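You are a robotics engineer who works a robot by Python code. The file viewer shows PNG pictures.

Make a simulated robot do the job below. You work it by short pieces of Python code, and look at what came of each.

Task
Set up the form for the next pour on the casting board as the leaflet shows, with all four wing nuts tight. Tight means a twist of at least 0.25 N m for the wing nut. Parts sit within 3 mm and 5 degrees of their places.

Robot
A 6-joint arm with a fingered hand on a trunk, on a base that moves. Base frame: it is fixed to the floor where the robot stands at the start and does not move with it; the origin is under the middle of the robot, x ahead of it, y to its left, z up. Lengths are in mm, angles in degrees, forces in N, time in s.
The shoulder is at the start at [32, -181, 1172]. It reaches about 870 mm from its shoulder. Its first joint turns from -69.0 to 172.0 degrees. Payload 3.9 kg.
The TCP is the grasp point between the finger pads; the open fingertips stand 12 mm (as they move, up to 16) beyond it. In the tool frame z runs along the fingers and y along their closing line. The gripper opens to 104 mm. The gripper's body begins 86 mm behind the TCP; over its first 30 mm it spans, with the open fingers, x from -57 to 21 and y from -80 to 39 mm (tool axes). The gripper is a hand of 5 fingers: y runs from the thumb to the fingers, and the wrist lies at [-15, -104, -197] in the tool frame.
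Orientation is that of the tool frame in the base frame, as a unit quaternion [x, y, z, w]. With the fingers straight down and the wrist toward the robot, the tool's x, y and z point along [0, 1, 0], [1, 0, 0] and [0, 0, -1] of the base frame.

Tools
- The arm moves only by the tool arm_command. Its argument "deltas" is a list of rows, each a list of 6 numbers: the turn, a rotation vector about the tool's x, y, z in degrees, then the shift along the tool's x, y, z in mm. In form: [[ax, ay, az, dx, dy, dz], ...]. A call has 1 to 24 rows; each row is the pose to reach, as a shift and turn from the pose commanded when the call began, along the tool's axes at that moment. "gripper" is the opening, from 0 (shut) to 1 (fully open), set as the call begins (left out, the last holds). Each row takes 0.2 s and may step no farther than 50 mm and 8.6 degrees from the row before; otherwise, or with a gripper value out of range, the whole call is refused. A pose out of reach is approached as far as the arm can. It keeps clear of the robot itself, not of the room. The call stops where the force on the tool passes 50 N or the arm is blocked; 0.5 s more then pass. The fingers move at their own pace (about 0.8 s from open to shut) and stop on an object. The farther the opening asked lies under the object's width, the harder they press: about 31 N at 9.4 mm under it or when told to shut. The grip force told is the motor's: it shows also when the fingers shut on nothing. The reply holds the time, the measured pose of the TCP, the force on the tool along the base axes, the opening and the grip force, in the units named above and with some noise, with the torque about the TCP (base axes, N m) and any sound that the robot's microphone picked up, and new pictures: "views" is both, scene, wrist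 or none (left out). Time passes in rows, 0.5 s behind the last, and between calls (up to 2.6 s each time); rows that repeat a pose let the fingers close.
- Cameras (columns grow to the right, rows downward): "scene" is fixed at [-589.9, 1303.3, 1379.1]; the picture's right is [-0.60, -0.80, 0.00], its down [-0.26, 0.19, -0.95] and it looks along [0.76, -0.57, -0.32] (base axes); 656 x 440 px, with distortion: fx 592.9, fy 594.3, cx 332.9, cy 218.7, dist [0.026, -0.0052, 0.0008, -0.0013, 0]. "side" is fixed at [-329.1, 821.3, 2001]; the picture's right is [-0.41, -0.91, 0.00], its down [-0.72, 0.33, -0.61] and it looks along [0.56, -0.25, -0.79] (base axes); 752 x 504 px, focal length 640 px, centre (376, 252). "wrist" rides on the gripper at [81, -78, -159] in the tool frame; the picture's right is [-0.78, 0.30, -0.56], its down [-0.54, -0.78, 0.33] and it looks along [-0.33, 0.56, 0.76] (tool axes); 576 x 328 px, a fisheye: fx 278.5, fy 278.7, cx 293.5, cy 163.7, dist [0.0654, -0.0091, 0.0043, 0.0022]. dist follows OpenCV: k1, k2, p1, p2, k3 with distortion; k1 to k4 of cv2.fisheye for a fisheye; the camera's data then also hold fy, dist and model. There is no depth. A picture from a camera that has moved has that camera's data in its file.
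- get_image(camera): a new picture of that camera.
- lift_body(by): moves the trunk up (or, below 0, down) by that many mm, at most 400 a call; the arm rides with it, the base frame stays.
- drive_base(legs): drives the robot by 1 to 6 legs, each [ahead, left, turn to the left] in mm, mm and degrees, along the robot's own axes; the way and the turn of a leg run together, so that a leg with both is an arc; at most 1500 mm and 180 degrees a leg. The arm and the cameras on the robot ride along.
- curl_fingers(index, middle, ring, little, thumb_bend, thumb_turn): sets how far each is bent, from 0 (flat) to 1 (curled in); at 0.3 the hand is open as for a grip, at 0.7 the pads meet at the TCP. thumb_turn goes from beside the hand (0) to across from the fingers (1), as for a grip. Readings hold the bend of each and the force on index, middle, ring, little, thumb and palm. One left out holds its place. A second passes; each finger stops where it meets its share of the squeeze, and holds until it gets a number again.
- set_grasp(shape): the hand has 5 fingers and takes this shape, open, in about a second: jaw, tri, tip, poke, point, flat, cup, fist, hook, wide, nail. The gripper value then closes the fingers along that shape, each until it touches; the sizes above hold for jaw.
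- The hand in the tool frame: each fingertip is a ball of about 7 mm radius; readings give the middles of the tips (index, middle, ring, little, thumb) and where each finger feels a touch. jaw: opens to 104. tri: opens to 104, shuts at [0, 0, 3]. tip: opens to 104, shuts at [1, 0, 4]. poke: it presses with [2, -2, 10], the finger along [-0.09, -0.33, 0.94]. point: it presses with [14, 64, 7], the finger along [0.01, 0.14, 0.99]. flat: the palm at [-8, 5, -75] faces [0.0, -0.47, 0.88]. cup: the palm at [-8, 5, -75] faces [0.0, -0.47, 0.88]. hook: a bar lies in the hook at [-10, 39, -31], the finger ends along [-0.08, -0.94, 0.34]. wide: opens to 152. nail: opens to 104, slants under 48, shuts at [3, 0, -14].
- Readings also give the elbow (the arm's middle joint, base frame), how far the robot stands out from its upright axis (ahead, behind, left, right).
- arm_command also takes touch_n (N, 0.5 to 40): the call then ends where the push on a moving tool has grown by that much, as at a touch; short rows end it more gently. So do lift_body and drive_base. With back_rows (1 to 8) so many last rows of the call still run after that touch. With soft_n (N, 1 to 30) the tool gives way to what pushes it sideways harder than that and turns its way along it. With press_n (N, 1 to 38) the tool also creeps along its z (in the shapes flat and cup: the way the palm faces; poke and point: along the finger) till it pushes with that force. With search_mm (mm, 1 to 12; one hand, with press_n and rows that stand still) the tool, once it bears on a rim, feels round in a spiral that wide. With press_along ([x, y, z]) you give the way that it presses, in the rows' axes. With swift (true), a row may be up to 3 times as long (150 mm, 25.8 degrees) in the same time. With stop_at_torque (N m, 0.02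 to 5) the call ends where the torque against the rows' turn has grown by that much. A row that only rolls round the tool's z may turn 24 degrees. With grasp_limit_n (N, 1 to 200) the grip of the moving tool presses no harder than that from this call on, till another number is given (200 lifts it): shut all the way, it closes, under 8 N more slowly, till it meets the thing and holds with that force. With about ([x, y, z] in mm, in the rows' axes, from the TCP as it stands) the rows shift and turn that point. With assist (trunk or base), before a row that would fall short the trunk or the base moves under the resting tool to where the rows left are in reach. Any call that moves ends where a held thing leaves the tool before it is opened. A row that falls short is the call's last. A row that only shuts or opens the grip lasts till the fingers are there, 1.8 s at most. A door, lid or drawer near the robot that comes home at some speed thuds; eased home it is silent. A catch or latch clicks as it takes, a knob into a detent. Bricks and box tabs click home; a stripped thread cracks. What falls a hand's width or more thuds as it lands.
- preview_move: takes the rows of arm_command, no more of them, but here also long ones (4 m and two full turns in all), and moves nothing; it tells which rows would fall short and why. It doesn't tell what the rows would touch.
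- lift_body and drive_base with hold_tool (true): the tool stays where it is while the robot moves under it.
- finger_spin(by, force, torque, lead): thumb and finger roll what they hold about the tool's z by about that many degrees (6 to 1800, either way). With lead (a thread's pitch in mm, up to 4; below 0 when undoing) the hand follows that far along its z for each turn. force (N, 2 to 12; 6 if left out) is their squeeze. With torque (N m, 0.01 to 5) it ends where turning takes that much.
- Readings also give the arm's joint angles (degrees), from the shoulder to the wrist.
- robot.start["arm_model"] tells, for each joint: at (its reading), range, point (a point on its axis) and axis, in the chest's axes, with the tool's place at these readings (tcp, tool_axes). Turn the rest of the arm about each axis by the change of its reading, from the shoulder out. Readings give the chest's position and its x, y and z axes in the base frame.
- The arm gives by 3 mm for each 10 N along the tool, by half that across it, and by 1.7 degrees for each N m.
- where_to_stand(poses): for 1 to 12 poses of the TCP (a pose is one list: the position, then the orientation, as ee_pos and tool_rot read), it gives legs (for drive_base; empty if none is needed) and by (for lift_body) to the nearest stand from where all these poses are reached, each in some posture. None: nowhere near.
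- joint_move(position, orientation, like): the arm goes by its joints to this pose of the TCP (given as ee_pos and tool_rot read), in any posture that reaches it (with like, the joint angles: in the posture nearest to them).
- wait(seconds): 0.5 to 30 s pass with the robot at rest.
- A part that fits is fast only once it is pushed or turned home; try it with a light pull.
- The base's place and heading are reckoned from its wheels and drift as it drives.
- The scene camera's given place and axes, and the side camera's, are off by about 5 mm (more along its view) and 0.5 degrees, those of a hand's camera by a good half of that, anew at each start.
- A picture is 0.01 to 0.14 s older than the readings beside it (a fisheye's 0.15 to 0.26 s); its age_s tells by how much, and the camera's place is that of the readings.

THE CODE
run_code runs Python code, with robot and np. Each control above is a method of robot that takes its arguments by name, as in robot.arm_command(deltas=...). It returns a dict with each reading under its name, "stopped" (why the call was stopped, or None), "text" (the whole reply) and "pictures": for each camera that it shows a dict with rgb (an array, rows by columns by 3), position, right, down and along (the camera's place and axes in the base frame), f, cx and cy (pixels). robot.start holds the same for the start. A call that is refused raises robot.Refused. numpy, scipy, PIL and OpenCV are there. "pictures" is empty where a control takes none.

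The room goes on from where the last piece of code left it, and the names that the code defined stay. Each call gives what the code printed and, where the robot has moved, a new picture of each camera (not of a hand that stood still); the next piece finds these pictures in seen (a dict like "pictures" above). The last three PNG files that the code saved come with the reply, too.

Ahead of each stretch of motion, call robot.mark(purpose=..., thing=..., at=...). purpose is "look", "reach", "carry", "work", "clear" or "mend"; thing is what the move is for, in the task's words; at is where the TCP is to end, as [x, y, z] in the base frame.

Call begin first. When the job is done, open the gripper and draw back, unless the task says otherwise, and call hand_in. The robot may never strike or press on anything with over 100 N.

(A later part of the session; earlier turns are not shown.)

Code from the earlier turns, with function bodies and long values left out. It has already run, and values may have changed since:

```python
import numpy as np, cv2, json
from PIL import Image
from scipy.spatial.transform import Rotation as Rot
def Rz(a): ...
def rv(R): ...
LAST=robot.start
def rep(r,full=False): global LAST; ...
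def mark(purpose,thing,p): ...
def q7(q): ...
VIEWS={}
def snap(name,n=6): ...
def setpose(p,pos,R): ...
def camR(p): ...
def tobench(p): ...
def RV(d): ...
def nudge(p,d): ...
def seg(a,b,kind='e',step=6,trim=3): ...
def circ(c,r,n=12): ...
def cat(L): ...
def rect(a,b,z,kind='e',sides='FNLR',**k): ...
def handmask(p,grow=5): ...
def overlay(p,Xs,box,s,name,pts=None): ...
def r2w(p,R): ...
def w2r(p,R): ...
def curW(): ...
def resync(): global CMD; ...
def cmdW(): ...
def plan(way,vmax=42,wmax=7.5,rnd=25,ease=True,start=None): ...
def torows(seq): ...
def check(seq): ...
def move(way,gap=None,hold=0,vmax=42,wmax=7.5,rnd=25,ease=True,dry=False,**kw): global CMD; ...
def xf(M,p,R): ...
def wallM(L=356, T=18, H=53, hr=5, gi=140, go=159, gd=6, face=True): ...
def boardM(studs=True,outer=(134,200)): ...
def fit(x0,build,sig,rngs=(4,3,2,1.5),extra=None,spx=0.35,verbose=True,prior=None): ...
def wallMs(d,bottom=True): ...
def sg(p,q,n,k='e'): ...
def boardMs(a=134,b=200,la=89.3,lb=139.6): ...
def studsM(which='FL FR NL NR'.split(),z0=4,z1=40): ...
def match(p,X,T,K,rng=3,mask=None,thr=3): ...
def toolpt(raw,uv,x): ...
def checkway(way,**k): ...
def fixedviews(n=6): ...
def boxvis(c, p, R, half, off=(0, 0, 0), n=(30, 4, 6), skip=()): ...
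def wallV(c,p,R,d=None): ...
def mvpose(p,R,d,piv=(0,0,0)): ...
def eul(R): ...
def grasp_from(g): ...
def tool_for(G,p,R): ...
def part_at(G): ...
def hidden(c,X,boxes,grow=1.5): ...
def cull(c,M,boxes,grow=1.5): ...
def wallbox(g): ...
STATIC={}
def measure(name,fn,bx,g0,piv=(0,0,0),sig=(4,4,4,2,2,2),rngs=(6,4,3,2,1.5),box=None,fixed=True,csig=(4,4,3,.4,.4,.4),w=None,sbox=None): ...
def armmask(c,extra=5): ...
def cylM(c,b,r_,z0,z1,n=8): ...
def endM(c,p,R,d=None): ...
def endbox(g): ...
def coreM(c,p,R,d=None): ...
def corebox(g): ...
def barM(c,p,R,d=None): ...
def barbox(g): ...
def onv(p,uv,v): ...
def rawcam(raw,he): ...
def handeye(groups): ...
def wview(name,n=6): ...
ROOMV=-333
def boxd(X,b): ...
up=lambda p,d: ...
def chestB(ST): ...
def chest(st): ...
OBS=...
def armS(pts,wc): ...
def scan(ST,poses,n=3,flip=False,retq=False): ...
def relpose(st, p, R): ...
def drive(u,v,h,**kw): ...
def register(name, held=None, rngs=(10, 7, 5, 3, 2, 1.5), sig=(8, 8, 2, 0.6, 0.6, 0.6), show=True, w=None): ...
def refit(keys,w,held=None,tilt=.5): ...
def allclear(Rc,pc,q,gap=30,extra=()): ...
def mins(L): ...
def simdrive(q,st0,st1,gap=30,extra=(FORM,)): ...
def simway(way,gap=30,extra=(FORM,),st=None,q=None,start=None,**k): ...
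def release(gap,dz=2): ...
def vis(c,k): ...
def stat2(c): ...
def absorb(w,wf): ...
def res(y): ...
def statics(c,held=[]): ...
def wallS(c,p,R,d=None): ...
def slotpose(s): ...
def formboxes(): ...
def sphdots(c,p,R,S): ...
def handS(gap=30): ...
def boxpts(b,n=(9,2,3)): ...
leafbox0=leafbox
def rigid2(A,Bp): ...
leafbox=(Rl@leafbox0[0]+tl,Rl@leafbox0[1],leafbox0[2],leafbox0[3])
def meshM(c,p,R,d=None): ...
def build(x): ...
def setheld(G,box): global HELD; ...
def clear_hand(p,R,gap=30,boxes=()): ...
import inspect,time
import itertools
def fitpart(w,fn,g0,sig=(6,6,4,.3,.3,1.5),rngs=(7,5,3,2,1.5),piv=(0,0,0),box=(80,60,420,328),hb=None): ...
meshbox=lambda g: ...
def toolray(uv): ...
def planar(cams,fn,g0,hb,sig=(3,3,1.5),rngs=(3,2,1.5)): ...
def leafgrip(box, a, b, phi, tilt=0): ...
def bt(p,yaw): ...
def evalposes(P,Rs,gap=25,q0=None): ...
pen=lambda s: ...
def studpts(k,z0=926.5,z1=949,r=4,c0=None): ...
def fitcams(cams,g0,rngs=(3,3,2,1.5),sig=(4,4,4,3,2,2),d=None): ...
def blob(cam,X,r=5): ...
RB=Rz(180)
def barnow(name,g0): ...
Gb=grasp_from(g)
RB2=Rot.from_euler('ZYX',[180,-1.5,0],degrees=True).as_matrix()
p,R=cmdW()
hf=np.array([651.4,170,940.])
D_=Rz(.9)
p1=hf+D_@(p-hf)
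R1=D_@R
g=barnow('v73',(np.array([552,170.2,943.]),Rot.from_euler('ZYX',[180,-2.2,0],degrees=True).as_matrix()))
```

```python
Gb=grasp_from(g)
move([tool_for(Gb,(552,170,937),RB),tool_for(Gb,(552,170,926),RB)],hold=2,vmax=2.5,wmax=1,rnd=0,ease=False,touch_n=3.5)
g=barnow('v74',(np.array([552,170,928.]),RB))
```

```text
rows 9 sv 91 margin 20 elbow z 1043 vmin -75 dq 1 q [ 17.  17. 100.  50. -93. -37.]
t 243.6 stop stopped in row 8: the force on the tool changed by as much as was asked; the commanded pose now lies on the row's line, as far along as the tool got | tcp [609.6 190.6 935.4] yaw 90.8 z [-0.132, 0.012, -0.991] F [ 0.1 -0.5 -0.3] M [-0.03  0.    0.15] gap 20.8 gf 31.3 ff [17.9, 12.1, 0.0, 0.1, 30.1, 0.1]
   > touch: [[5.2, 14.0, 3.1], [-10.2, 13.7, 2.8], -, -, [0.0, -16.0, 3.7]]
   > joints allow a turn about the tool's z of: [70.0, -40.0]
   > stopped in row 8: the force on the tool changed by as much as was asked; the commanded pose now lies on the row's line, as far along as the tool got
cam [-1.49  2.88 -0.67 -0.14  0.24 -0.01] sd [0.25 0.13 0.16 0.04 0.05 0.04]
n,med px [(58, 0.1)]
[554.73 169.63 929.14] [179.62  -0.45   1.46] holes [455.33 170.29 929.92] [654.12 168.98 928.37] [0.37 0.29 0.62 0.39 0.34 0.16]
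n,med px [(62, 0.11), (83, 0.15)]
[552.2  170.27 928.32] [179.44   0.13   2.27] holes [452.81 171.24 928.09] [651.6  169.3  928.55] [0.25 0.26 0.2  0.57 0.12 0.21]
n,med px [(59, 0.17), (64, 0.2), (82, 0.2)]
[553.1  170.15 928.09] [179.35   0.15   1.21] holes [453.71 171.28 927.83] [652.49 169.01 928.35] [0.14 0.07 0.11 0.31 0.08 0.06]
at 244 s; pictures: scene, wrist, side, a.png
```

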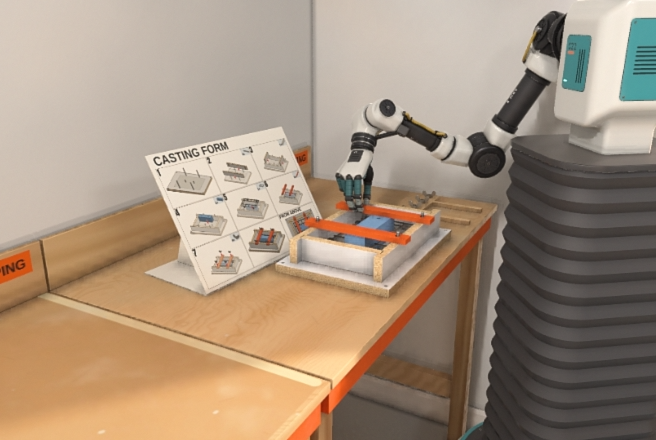

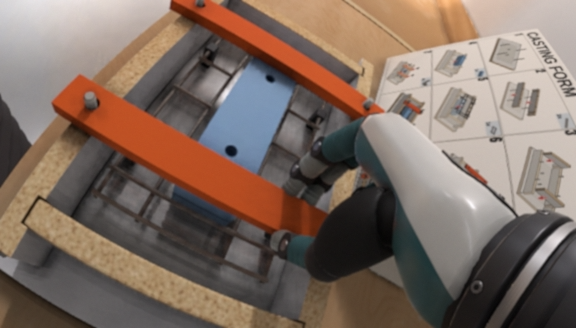

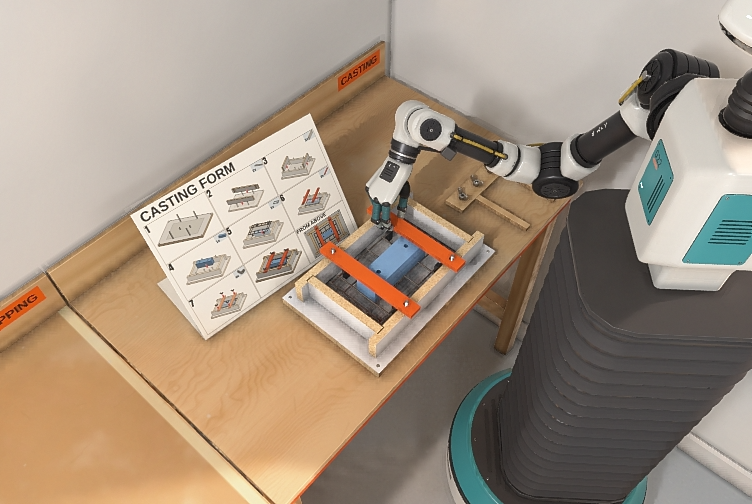

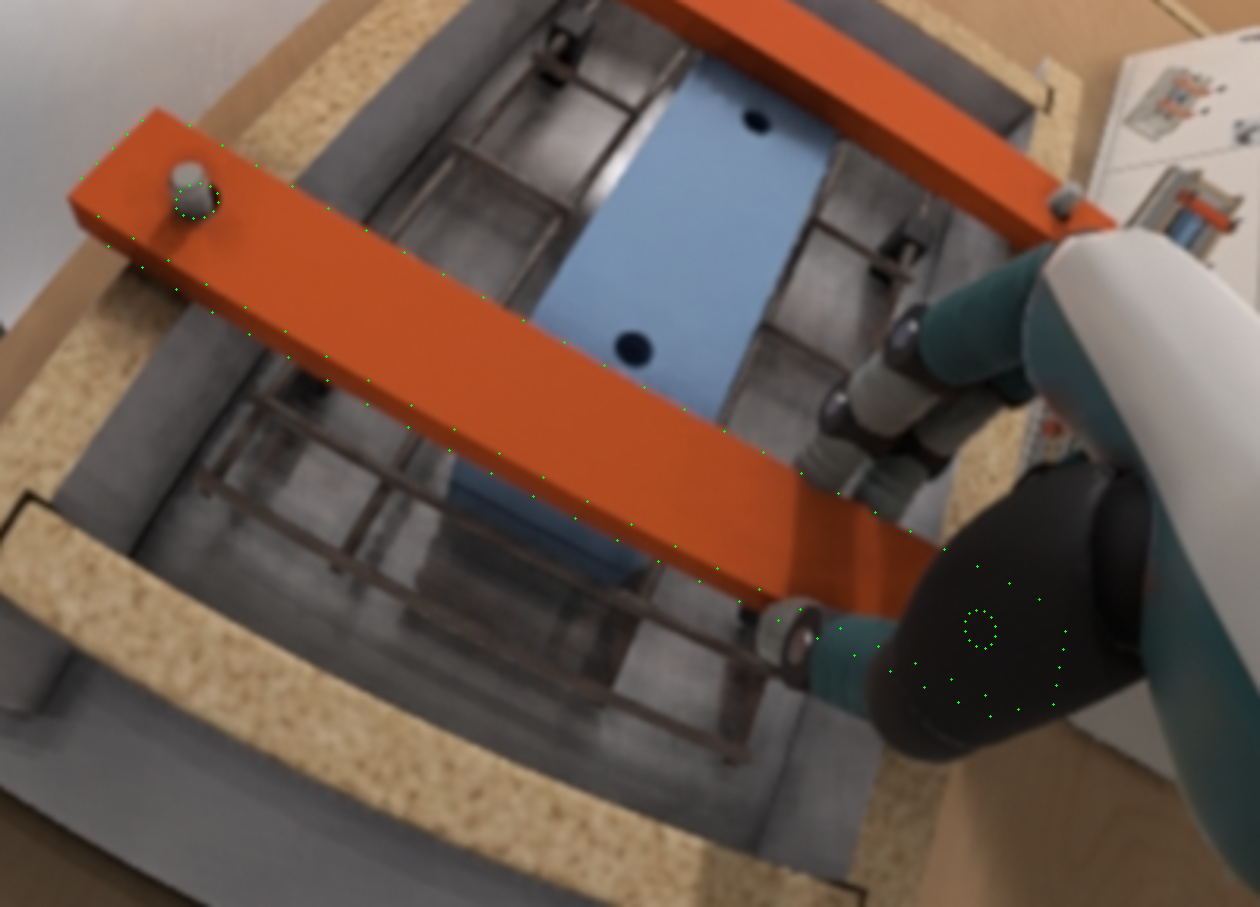

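```python
STATIC['bar2P']=(barM,g,barbox)
s,c=fixedviews()
def leafpts(box,n=14):
    c_,R,h,_=box; t=np.linspace(-1,1,n); P=[]
    for sx in(1,-1): P+=[c_+R@[sx*h[0],0,k*h[2]] for k in t]+[c_+R@[k*h[0],0,sx*h[2]] for k in t]
    return np.array(P)
overlay(s,[(leafpts(leafbox),(255,0,0)),(leafpts(leafbox0),(0,0,255))],(100,0,500,360),3,'a.png')
ims=[np.array(Image.fromarray(VIEWS[k]['rgb']).crop((300,60,576,328)).resize((690,670),Image.LANCZOS)) for k in('v42','v44')]
Image.fromarray(np.hstack(ims)).save('b.png')
overlay(c,[(leafpts(leafbox),(255,0,0)),(leafpts(leafbox0),(0,0,255))],(120,80,420,310),4,'c.png'); print(list(VIEWS))
```

```text
['v1', 'v2', 'v3', 'v4', 'v5', 'v6', 'v6b', 'v6c', 'tmp', 'v7', 'v8', 'v9', 'v10', 'v11', 'v12', 'v13', 'v14', 'v15', 'v16', 'v17', 'v18', 'v19', 'v20', 'v21', 'v22', 'v23', 'v24', 'v25', 'v26', 'v27', 'v28', 'v29', 'v30', 'v40', 'v41', 'v42', 'v43', 'v44', 'v45', 'v46', 'v47', 'v48', 'v49', 'v50', 'v51', 'v52', 'v53', 'v54', 'v55', 'v56', 'v57', 'v58', 'v59', 'v60', 'v61', 'v62', 'v63', 'v64', 'v65', 'v66', 'v67', 'v68', 'v69', 'v70', 'v71', 'v72', 'v73', 'v74']
at 244 s; pictures: a.png, b.png, c.png
```

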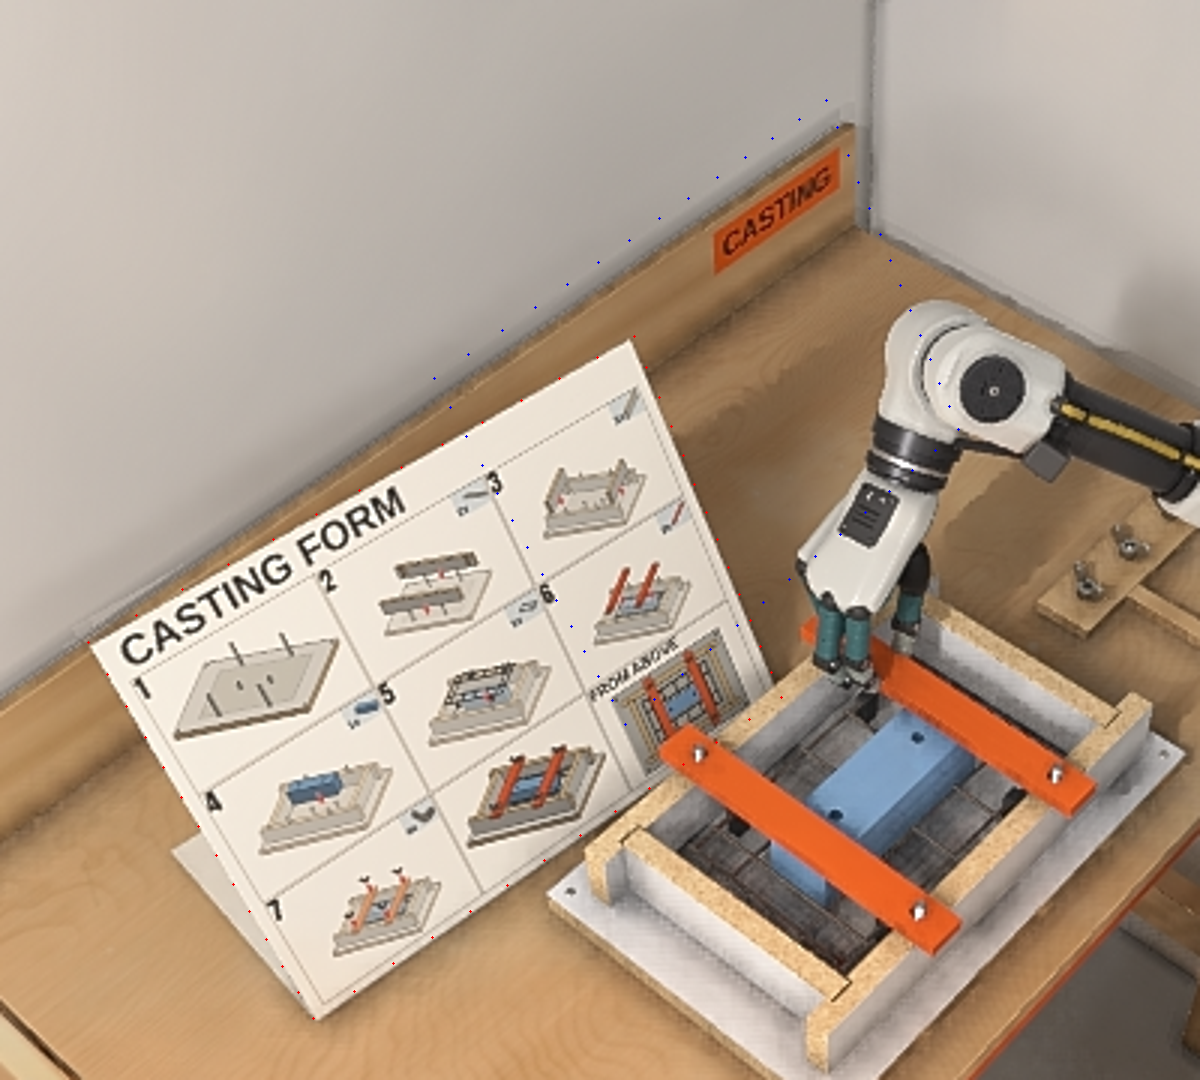

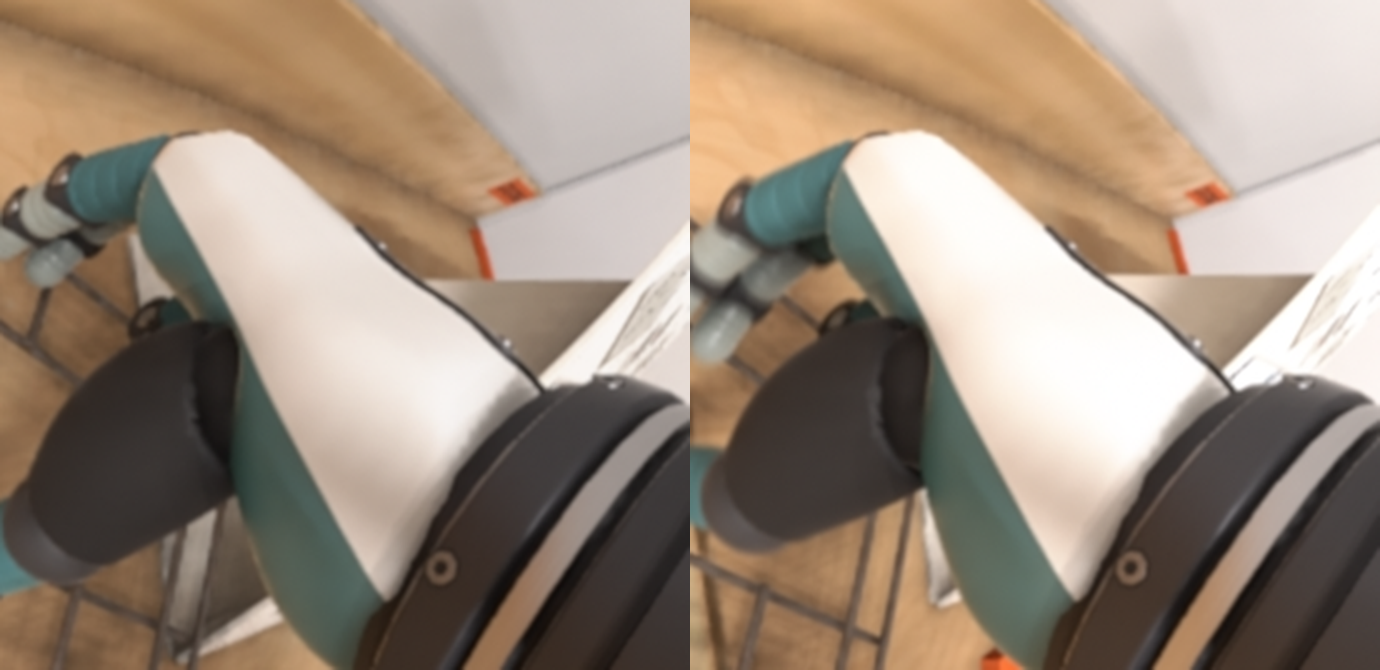

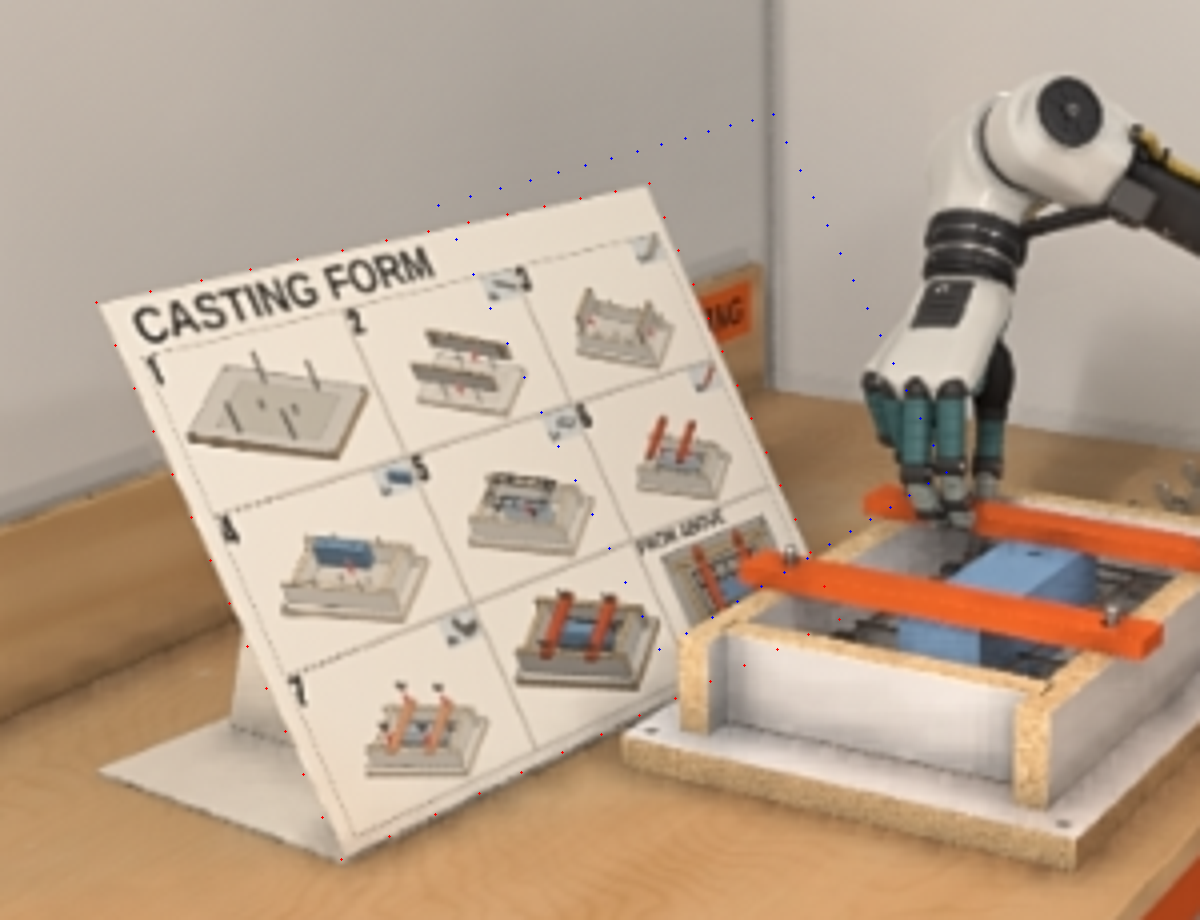

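```python
setheld(None,None)
def lerpbox(s):
    r=rv(leafbox0[1]@leafbox_s[1].T); return (leafbox_s[0]+(leafbox0[0]-leafbox_s[0])*s,Rot.from_rotvec(r*s).as_matrix()@leafbox_s[1],leafbox_s[2],leafbox_s[3])
leafbox_s=leafbox
res=[]
OB=OBS[:-1]
for (a,b,phis) in [(-100,133,(-90,-75,-60,-45)),(-150,133,(-90,-75,-60,-45)),(-190,130,(-75,-60,-45,-30)),(-194,90,(-45,-30,-15,0)),(-194,40,(-30,-15,0))]:
  for phi in phis:
    for tilt in (0,-10,-15,-20,-25):
        P=[leafgrip(lerpbox(s_),a,b,phi,tilt) for s_ in(0,.25,.5,.75,1)]; P=[(P[0][0]-45*P[0][1][:,2],P[0][1])]+P+[(P[-1][0]-45*P[-1][1][:,2],P[-1][1])]
        sav=OBS[-1]; OBS[-1]=OBS[2]
        q,sv,mg,cl,hc=evalposes([p for p,R in P],[R for p,R in P]); OBS[-1]=sav
        S=handS(30); room=min(((S[:,:3]@R.T+p)[:,1]-ROOMV-S[:,3]).min() for p,R in P)
        res.append((min(sv.min()/4,mg.min(),cl.min()/4,room/4),a,b,phi,tilt,sv.min().round(),mg.min().round(),cl.min().round(),room.round()))
for t in (0,-10,-15,-20,-25):
    for r_ in sorted([r for r in res if r[4]==t],reverse=True)[:3]: print(np.round(r_,0))
```

```text
[  -0. -100.  133.  -45.    0.   -1.   22.  149.   78.]
[  -0. -100.  133.  -60.    0.   -1.    9.  156.  130.]
[  -0. -100.  133.  -75.    0.   -1.   20.  156.  191.]
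[   7. -100.  133.  -45.  -10.   29.   30.  127.   94.]
[   3. -150.  133.  -45.  -10.   13.   28.  105.   44.]
[  -0. -194.   90.  -45.  -10.   22.   28.   57.   -1.]
[  11. -100.  133.  -45.  -15.   46.   28.  102.  104.]
[  10. -100.  133.  -60.  -15.   39.   26.  155.  147.]
[   9. -150.  133.  -45.  -15.   37.   28.   79.   54.]
[  14. -100.  133.  -45.  -20.   55.   26.   82.  115.]
[  13. -100.  133.  -60.  -20.   53.   25.  137.  155.]
[  12. -150.  133.  -60.  -20.   46.   24.  106.  105.]
[  16. -100.  133.  -60.  -25.   62.   23.  120.  163.]
[  15. -100.  133.  -45.  -25.   60.   24.   65.  127.]
[  14. -150.  133.  -75.  -25.   57.   25.  129.  157.]
at 244 s; pictures: none, as the robot has not moved
```

```python
LG=(-130,137.5,-75,-22)
P=[leafgrip(lerpbox(s_),*LG) for s_ in(0,.25,.5,.75,1)]
sav=OBS[-1]; OBS[-1]=OBS[2]; print([x.round(0) for x in evalposes([p for p,R in P],[R for p,R in P])[:4]]); OBS[-1]=sav
A=P[0]; print(A[0],A[1].round(2)); hov=(A[0]+45*leafbox[1][:,2],A[1])
p,R=cmdW()
def slerpR(Ra,Rb,s): return Ra@Rot.from_rotvec(rv(Ra.T@Rb)*s).as_matrix()
FB=formboxes()+[('bar1',barbox(STATIC['bar1P'][1])),('bar2',barbox(STATIC['bar2P'][1]))]
for m1,m2 in itertools.product([(680,190,1070),(700,170,1080),(720,200,1090)],[(790,240,1165),(800,220,1170)]):
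    way=[(p+[0,0,55],R),(np.array(m1,float),slerpR(R,hov[1],.4)),(np.array(m2,float),slerpR(R,hov[1],.85)),hov]
    o,q=simway(way,42,extra=(),rnd=30); print(m1,m2,o,q.round(0))
```

```text
[array([[ 64.,   1.,  46., -14., -82.,  53.],
       [ 59.,  10.,  57.,  -6., -87.,  46.],
       [ 55.,  19.,  63.,   4., -88.,  40.],
       [ 53.,  29.,  63.,  14., -88.,  34.],
       [ 53.,  38.,  58.,  23., -84.,  26.]]), array([63., 77., 78., 70., 56.]), array([24., 28., 27., 27., 31.]), array([156., 156., 156., 156., 156.])]
[ 840.05  257.87 1108.8 ] [[ 0.25  0.96 -0.09]
 [ 0.94 -0.22  0.25]
 [ 0.22 -0.14 -0.96]]
(680, 190, 1070) (790, 240, 1165) {'leaf': 19, 'room': 335, 'table': 78, 'armroom': 158, 'arm': 86, 'sv': 42, 'mg': 15, 'err': 0} [ 73.   3.  34. -13. -79.  52.]
(680, 190, 1070) (800, 220, 1170) {'leaf': 23, 'room': 335, 'table': 78, 'armroom': 158, 'arm': 88, 'sv': 42, 'mg': 14, 'err': 0} [ 73.   3.  34. -13. -79.  52.]
(700, 170, 1080) (790, 240, 1165) {'leaf': 19, 'room': 329, 'table': 78, 'armroom': 158, 'arm': 92, 'sv': 42, 'mg': 15, 'err': 0} [ 73.   3.  34. -13. -79.  52.]
(700, 170, 1080) (800, 220, 1170) {'leaf': 23, 'room': 329, 'table': 78, 'armroom': 158, 'arm': 92, 'sv': 42, 'mg': 15, 'err': 0} [ 73.   3.  34. -13. -79.  52.]
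(720, 200, 1090) (790, 240, 1165) {'leaf': 19, 'room': 335, 'table': 78, 'armroom': 158, 'arm': 92, 'sv': 42, 'mg': 16, 'err': 0} [ 73.   3.  34. -13. -79.  52.]
(720, 200, 1090) (800, 220, 1170) {'leaf': 22, 'room': 335, 'table': 78, 'armroom': 158, 'arm': 92, 'sv': 42, 'mg': 16, 'err': 0} [ 73.   3.  34. -13. -79.  52.]
at 244 s; pictures: none, as the robot has not moved
```

```python
hov=(A[0]-50*A[1][:,2],A[1])
way=[(p+[0,0,55],R),(np.array((690,175,1080.)),slerpR(R,hov[1],.4)),(np.array((785,225,1165.)),slerpR(R,hov[1],.85)),hov]
o,q=simway(way,44,extra=(),rnd=30); print(o,q.round(0)); assert o['leaf']>15 and o['sv']>35
mark('clear','bar',up(p,55))
release(44,1)
if LAST['finger_gap']<34: rep(robot.arm_command(deltas=[[0]*6]))
mark('mend','leaflet',A[0])
move(way,rnd=30,hold=3)
w=wview('v75'); st=statics(w,[]); overlay(w,[(st[0],(0,0,255)),(leafpts(leafbox,40),(255,0,0))],(0,0,576,328),2.2,'a.png')
```

```text
{'leaf': 22, 'room': 331, 'table': 78, 'armroom': 158, 'arm': 92, 'sv': 63, 'mg': 14, 'err': 0} [ 68.   3.  47. -13. -87.  51.]
rows 1 sv 93 margin 21 elbow z 1043 vmin -73 dq 0 q [ 17.  16. 101.  49. -94. -36.]
t 244.2 stop None | tcp [610.1 190.7 935.5] yaw 90.4 z [-0.132, 0.012, -0.991] F [ 0.7 -0.2  0.2] M [-0.   -0.01 -0.02] gap 27.8 gf 0.0 ff [0.1, 0.2, 0.0, 0.0, 0.6, 0.1]
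   > touch: [-, -, -, -, [-1.4, -15.9, 2.8]]
   > joints allow a turn about the tool's z of: [70.0, -40.0]
t 244.9 stop None | tcp [610.  190.6 935.4] yaw 90.4 z [-0.132, 0.012, -0.991] F [-0.5 -0.3  0.8] M [-0.02  0.01  0.01] gap 44.0 gf 0.0 ff [0.0, 0.1, 0.0, 0.0, 0.0, 0.1]
   > mean force: [0.37, -0.14, -0.11]
   > joints allow a turn about the tool's z of: [70.0, -40.0]
rows 19 sv 63 margin 14 elbow z 1046 vmin -73 dq 14 q [ 68.   3.  47. -13. -87.  51.]
t 248.9 stop None | tcp [ 846.5  272.2 1153.5] yaw -11.8 z [-0.092, 0.246, -0.965] F [-0.1  0.   0.7] M [-0.03 -0.02 -0.01] gap 44.0 gf 0.0 ff [0.0, 0.1, 0.1, 0.0, 0.0, 0.1]
   > mean force: [0.3, 0.33, -0.09]
   > joints allow a turn about the tool's z of: [20.0, -90.0]
at 249 s; pictures: scene, wrist, side, a.png
```

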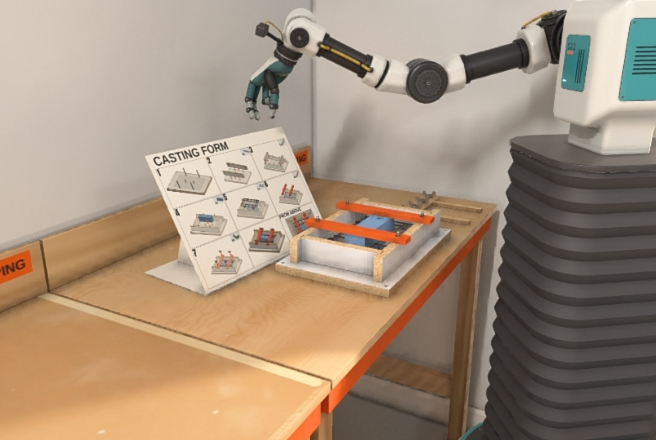

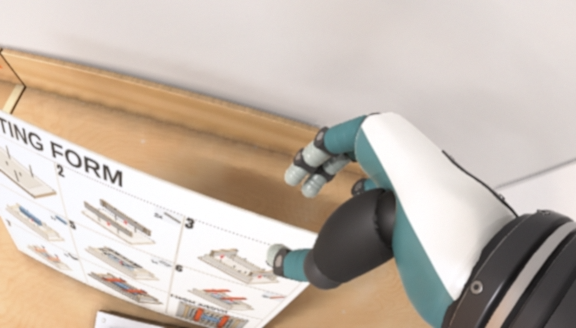

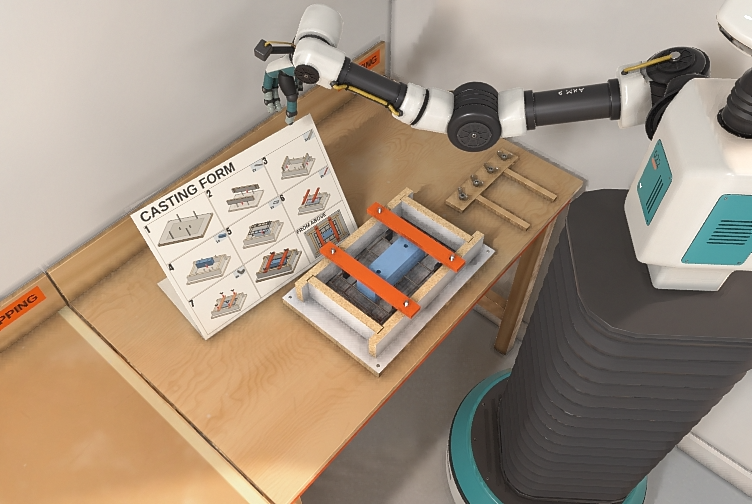

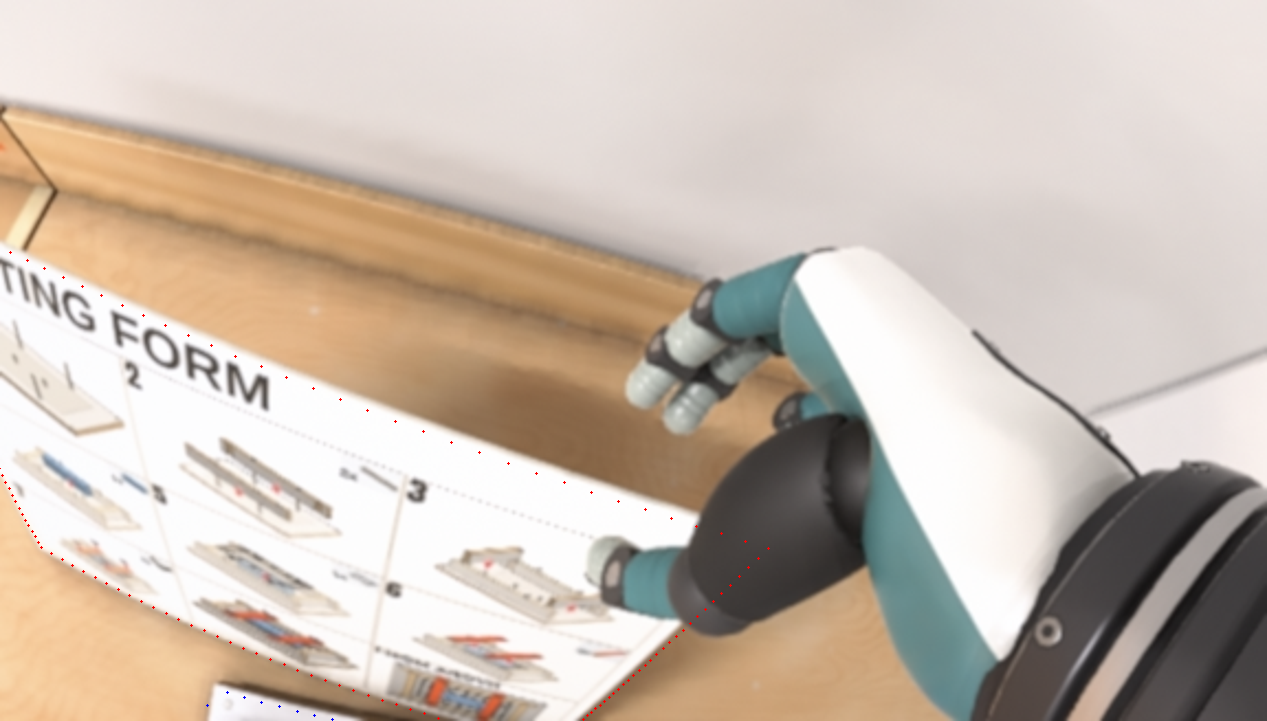

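```python
dL=np.array([2.5,0,0.5])
move([(A[0]+dL,A[1])],vmax=16,hold=1)
r=rep(robot.arm_command(deltas=[[0]*6]*4,gripper=0,grasp_limit_n=8)); print(r['fingertips'])
s,c=fixedviews(); overlay(s,[(leafpts(leafbox),(255,0,0))],(100,0,500,360),3,'a.png')
```

```text
rows 6 sv 63 margin 25 elbow z 1218 vmin 110 dq 2 q [ 64.   2.  46. -14. -83.  53.]
t 251.0 stop None | tcp [ 843.3  283.1 1106.2] yaw -11.8 z [-0.092, 0.246, -0.965] F [ 0.  -0.4  0.9] M [ 0.   -0.04  0.  ] gap 44.0 gf 0.2 ff [0.0, 0.0, 0.0, 0.0, 0.0, 0.0]
   > joints allow a turn about the tool's z of: [20.0, -80.0]
t 253.7 stop None | tcp [ 842.   283.2 1106.6] yaw -11.7 z [-0.093, 0.246, -0.965] F [ 0.3 -0.6 -0.1] M [0.01 0.03 0.02] gap 0.7 gf 8.1 ff [2.5, 4.4, 0.0, 0.0, 6.3, 0.0]
   > mean force: [0.26, -0.05, 0.09]
   > touch: [[8.4, -0.5, 1.0], [-8.4, -1.7, 2.1], -, -, [0.0, -4.9, 4.8]]
   > joints allow a turn about the tool's z of: [20.0, -80.0]
[[8.7, 4.6, 4.1], [-7.7, 4.2, 3.3], [-24.3, -5.8, -62.1], [-35.5, -6.5, -67.6], [0.4, -10.9, 2.1]]
at 254 s; pictures: scene, wrist, side, a.png
```

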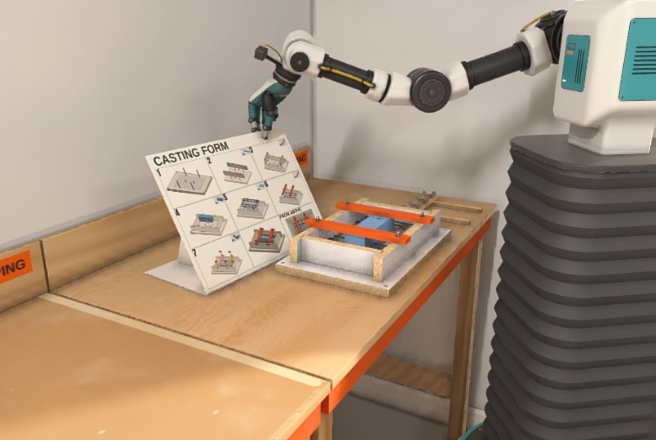

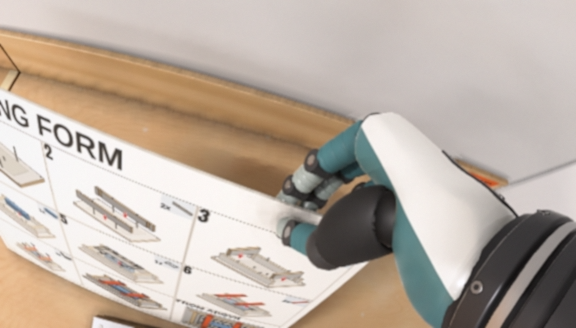

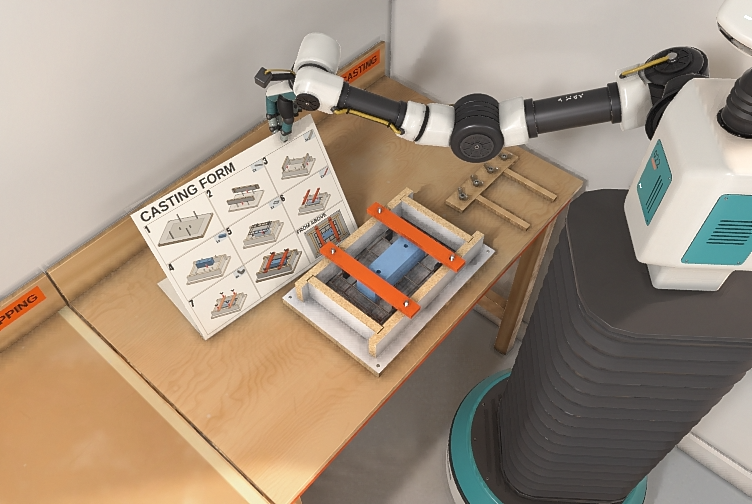

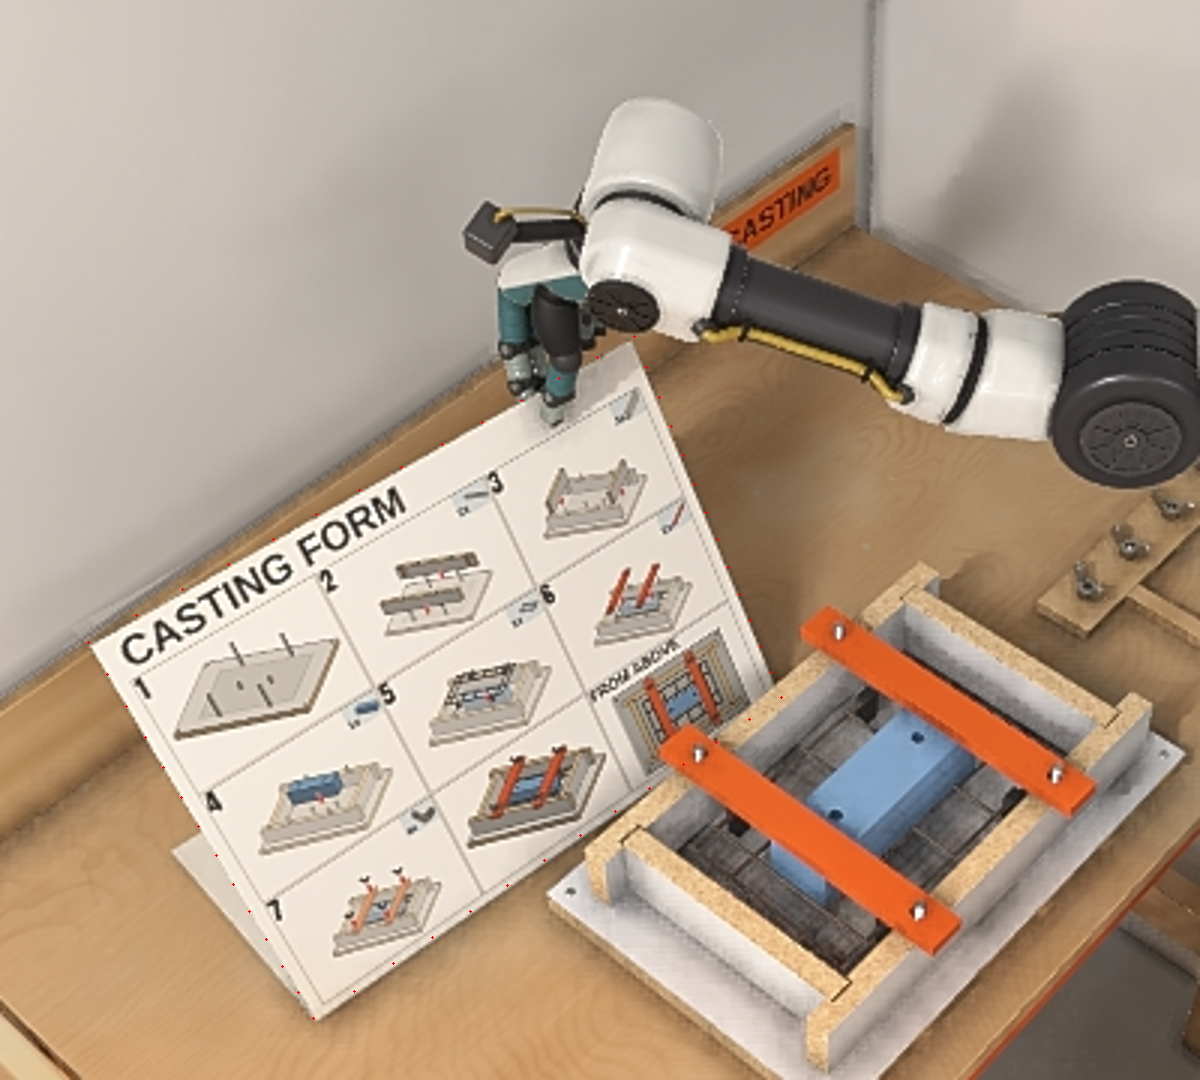

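```python
def LP(s_):
    p_,R_=leafgrip(lerpbox(s_),*LG); return p_+dL,R_
mark('mend','leaflet',LP(1)[0])
move([LP(.2)],vmax=10,hold=1)
s,c=fixedviews(); overlay(s,[(leafpts(lerpbox(.2)),(255,0,0)),(leafpts(leafbox0),(0,0,255))],(100,0,500,360),3,'a.png'); overlay(c,[(leafpts(lerpbox(.2)),(255,0,0))],(120,80,420,310),4,'b.png')
```

```text
rows 9 sv 65 margin 25 elbow z 1195 vmin 74 dq 2 q [ 60.   9.  56.  -7. -86.  47.]
t 255.8 stop None | tcp [ 859.1  223.2 1107.4] yaw -10.1 z [-0.096, 0.249, -0.964] F [-0.3 -0.3  0.6] M [0.01 0.05 0.05] gap 0.1 gf 7.5 ff [2.3, 5.1, 0.0, 0.0, 6.7, 0.0]
   > touch: [[8.5, -0.1, 2.9], [-7.7, -1.6, 2.7], -, -, [-0.1, -4.9, 4.5]]
   > joints allow a turn about the tool's z of: [30.0, -80.0]
at 256 s; pictures: scene, wrist, side, a.png, b.png
```

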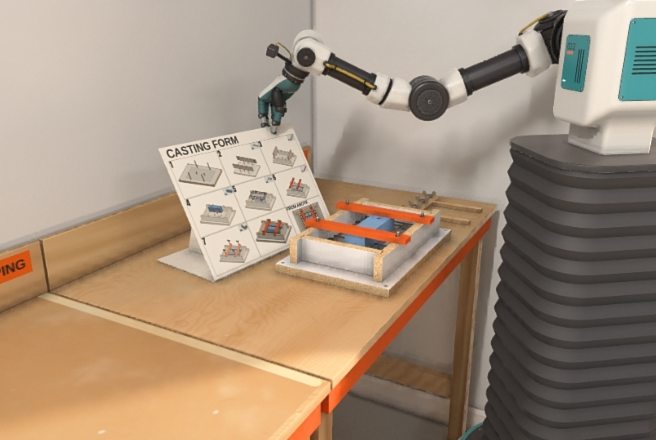

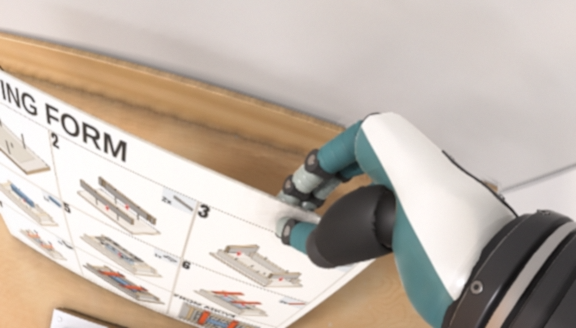

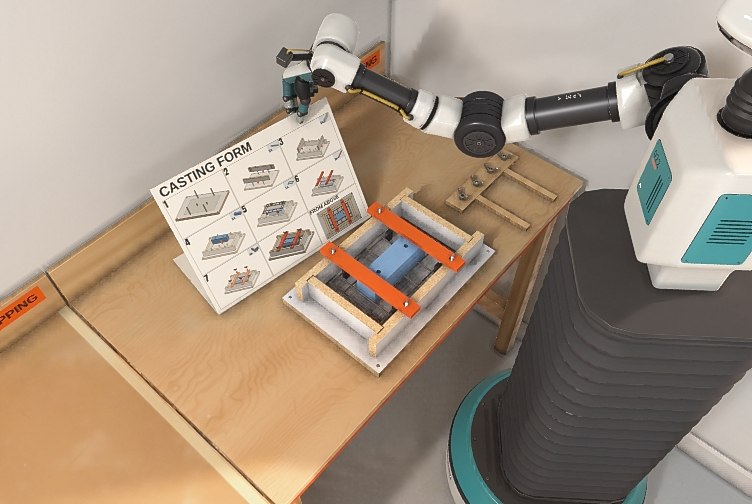

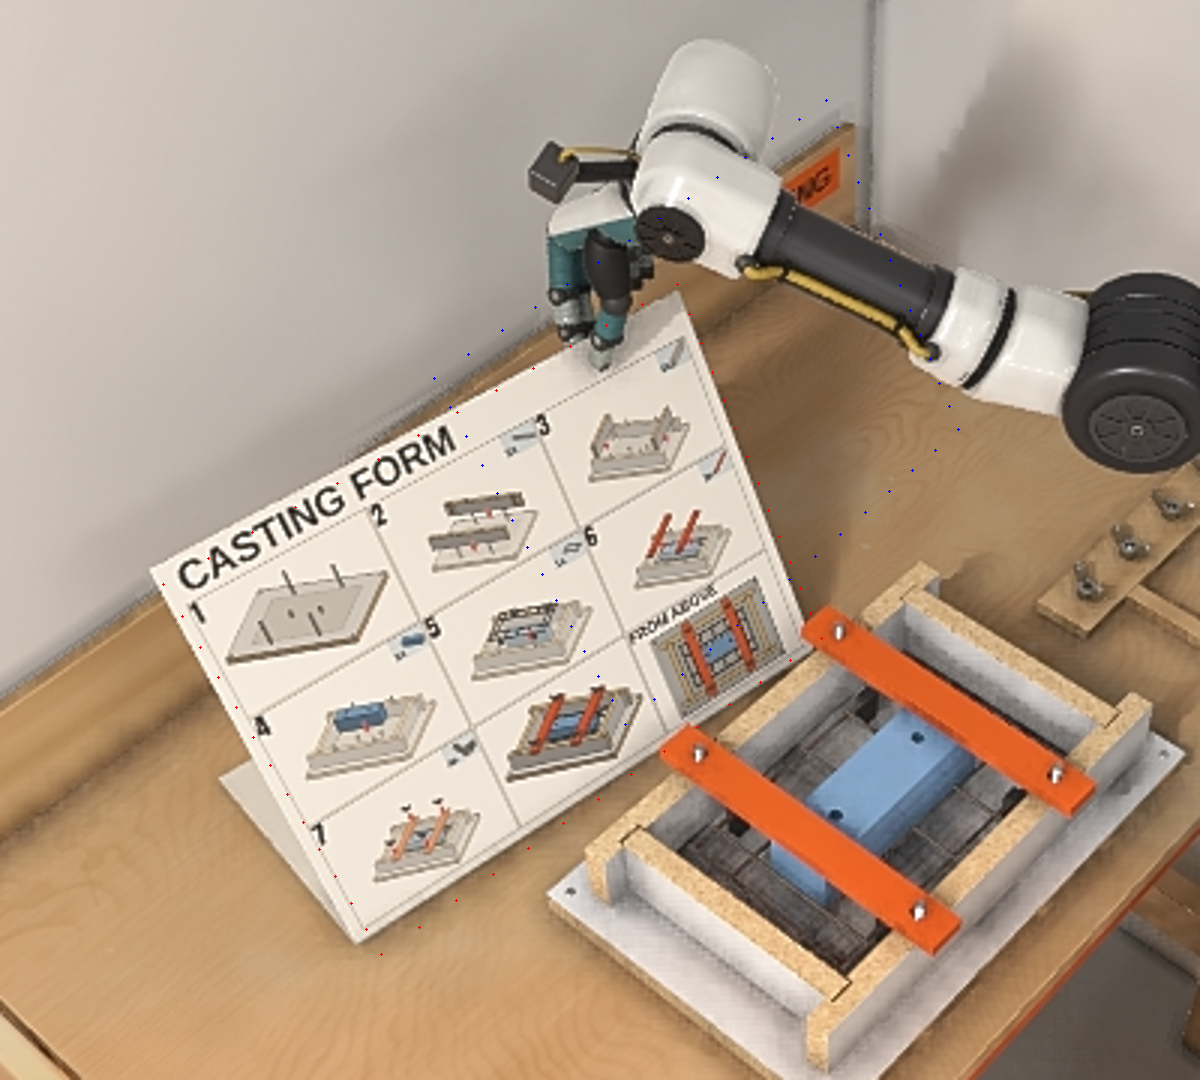

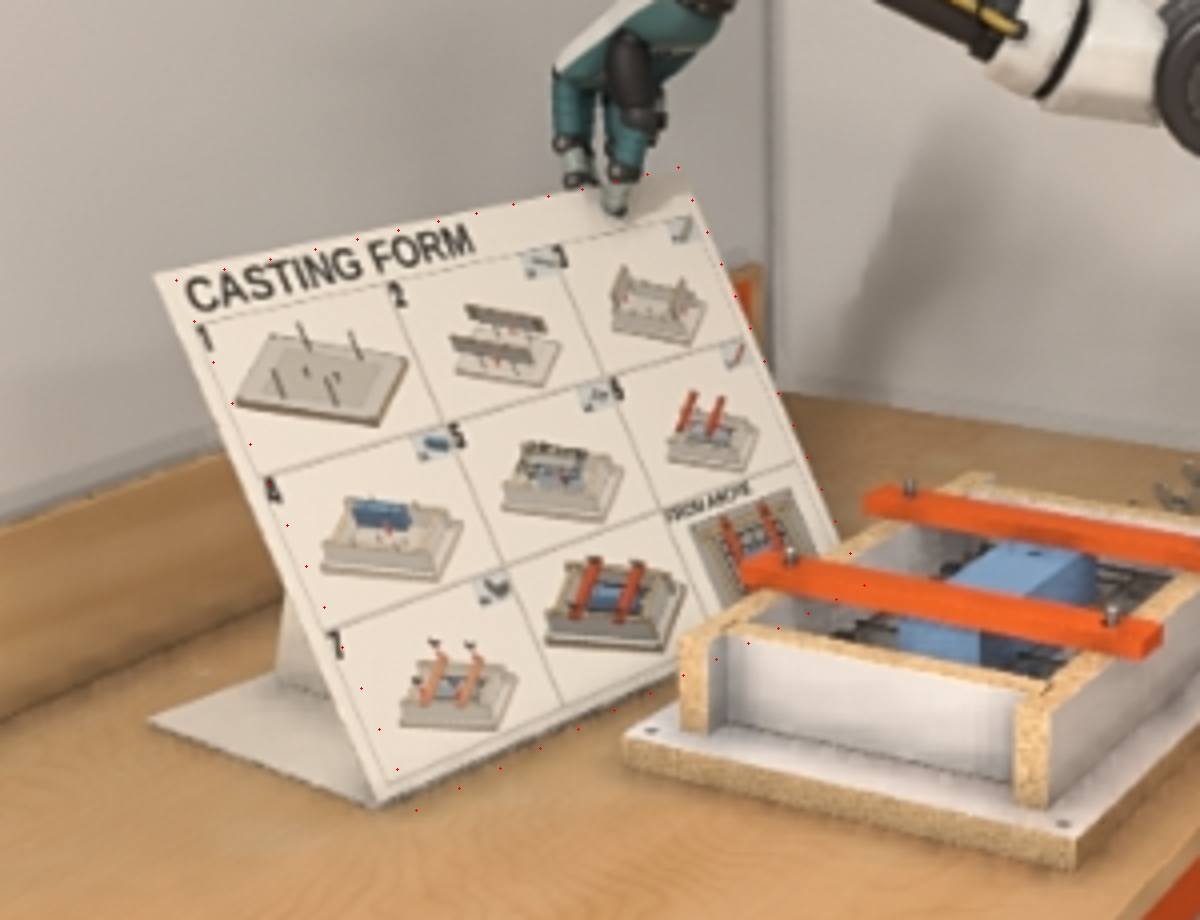

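```python
def leafM(h=leafbox0[2]):
    a,_,b=h
    return cat([sg((-a,0,b),(a,0,b),30,'e'),sg((-a,0,-b),(a,0,-b),30,'e'),sg((a,0,-b),(a,0,b),20,'e'),sg((-a,0,-b),(-a,0,b),20,'e')])
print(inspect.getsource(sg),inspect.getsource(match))
```

```text
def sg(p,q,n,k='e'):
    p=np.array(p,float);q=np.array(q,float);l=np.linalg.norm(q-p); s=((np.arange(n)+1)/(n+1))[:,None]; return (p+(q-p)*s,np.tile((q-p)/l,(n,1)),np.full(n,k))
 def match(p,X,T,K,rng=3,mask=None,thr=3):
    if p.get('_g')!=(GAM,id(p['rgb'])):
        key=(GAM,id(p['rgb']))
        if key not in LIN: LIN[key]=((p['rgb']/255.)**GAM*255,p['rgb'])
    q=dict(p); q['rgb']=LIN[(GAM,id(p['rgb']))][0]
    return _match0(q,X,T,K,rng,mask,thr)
at 256 s; pictures: none, as the robot has not moved
```

```python
def leafnow(g0,rngs=(9,6,4,3,2)):
    s,c=fixedviews(); m0=leafM(); hb=[b for k,b in FB]; mods=[]
    for cam in(s,c): k=~hidden(cam,xf(m0,*g0)[0],hb,2); mods.append(tuple(a[k] for a in m0))
    x,sd=fit(np.zeros(6),lambda x:[(cam,xf(m,*mvpose(*g0,x))) for cam,m in zip((s,c),mods)],(15,15,2,1,1,6),rngs=rngs); g=mvpose(*g0,x)
    bx=(g[0],g[1],leafbox0[2],(0,0,0)); d=np.degrees(rv(g[1]@leafbox0[1].T)); print('leaflet',g[0],'off home',g[0]-leafbox0[0],'rot',d)
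    overlay(s,[(leafpts(bx),(255,0,0)),(leafpts(leafbox0),(0,0,255))],(100,0,500,360),3,'a.png'); overlay(c,[(leafpts(bx),(255,0,0)),(leafpts(leafbox0),(0,0,255))],(120,80,420,310),4,'b.png'); return bx
b_=lerpbox(.2); pv=LP(.2)[0]; D_=Rz(-3.5)
bx=leafnow((pv+D_@(b_[0]-pv),D_@b_[1]))
```

```text
n,med px [(90, 0.16), (78, 0.15)]
leaflet [806.86 336.44 988.67] off home [-34.54 254.14  -0.11] rot [ 0.28 -0.41 -9.78]
at 256 s; pictures: a.png, b.png
```

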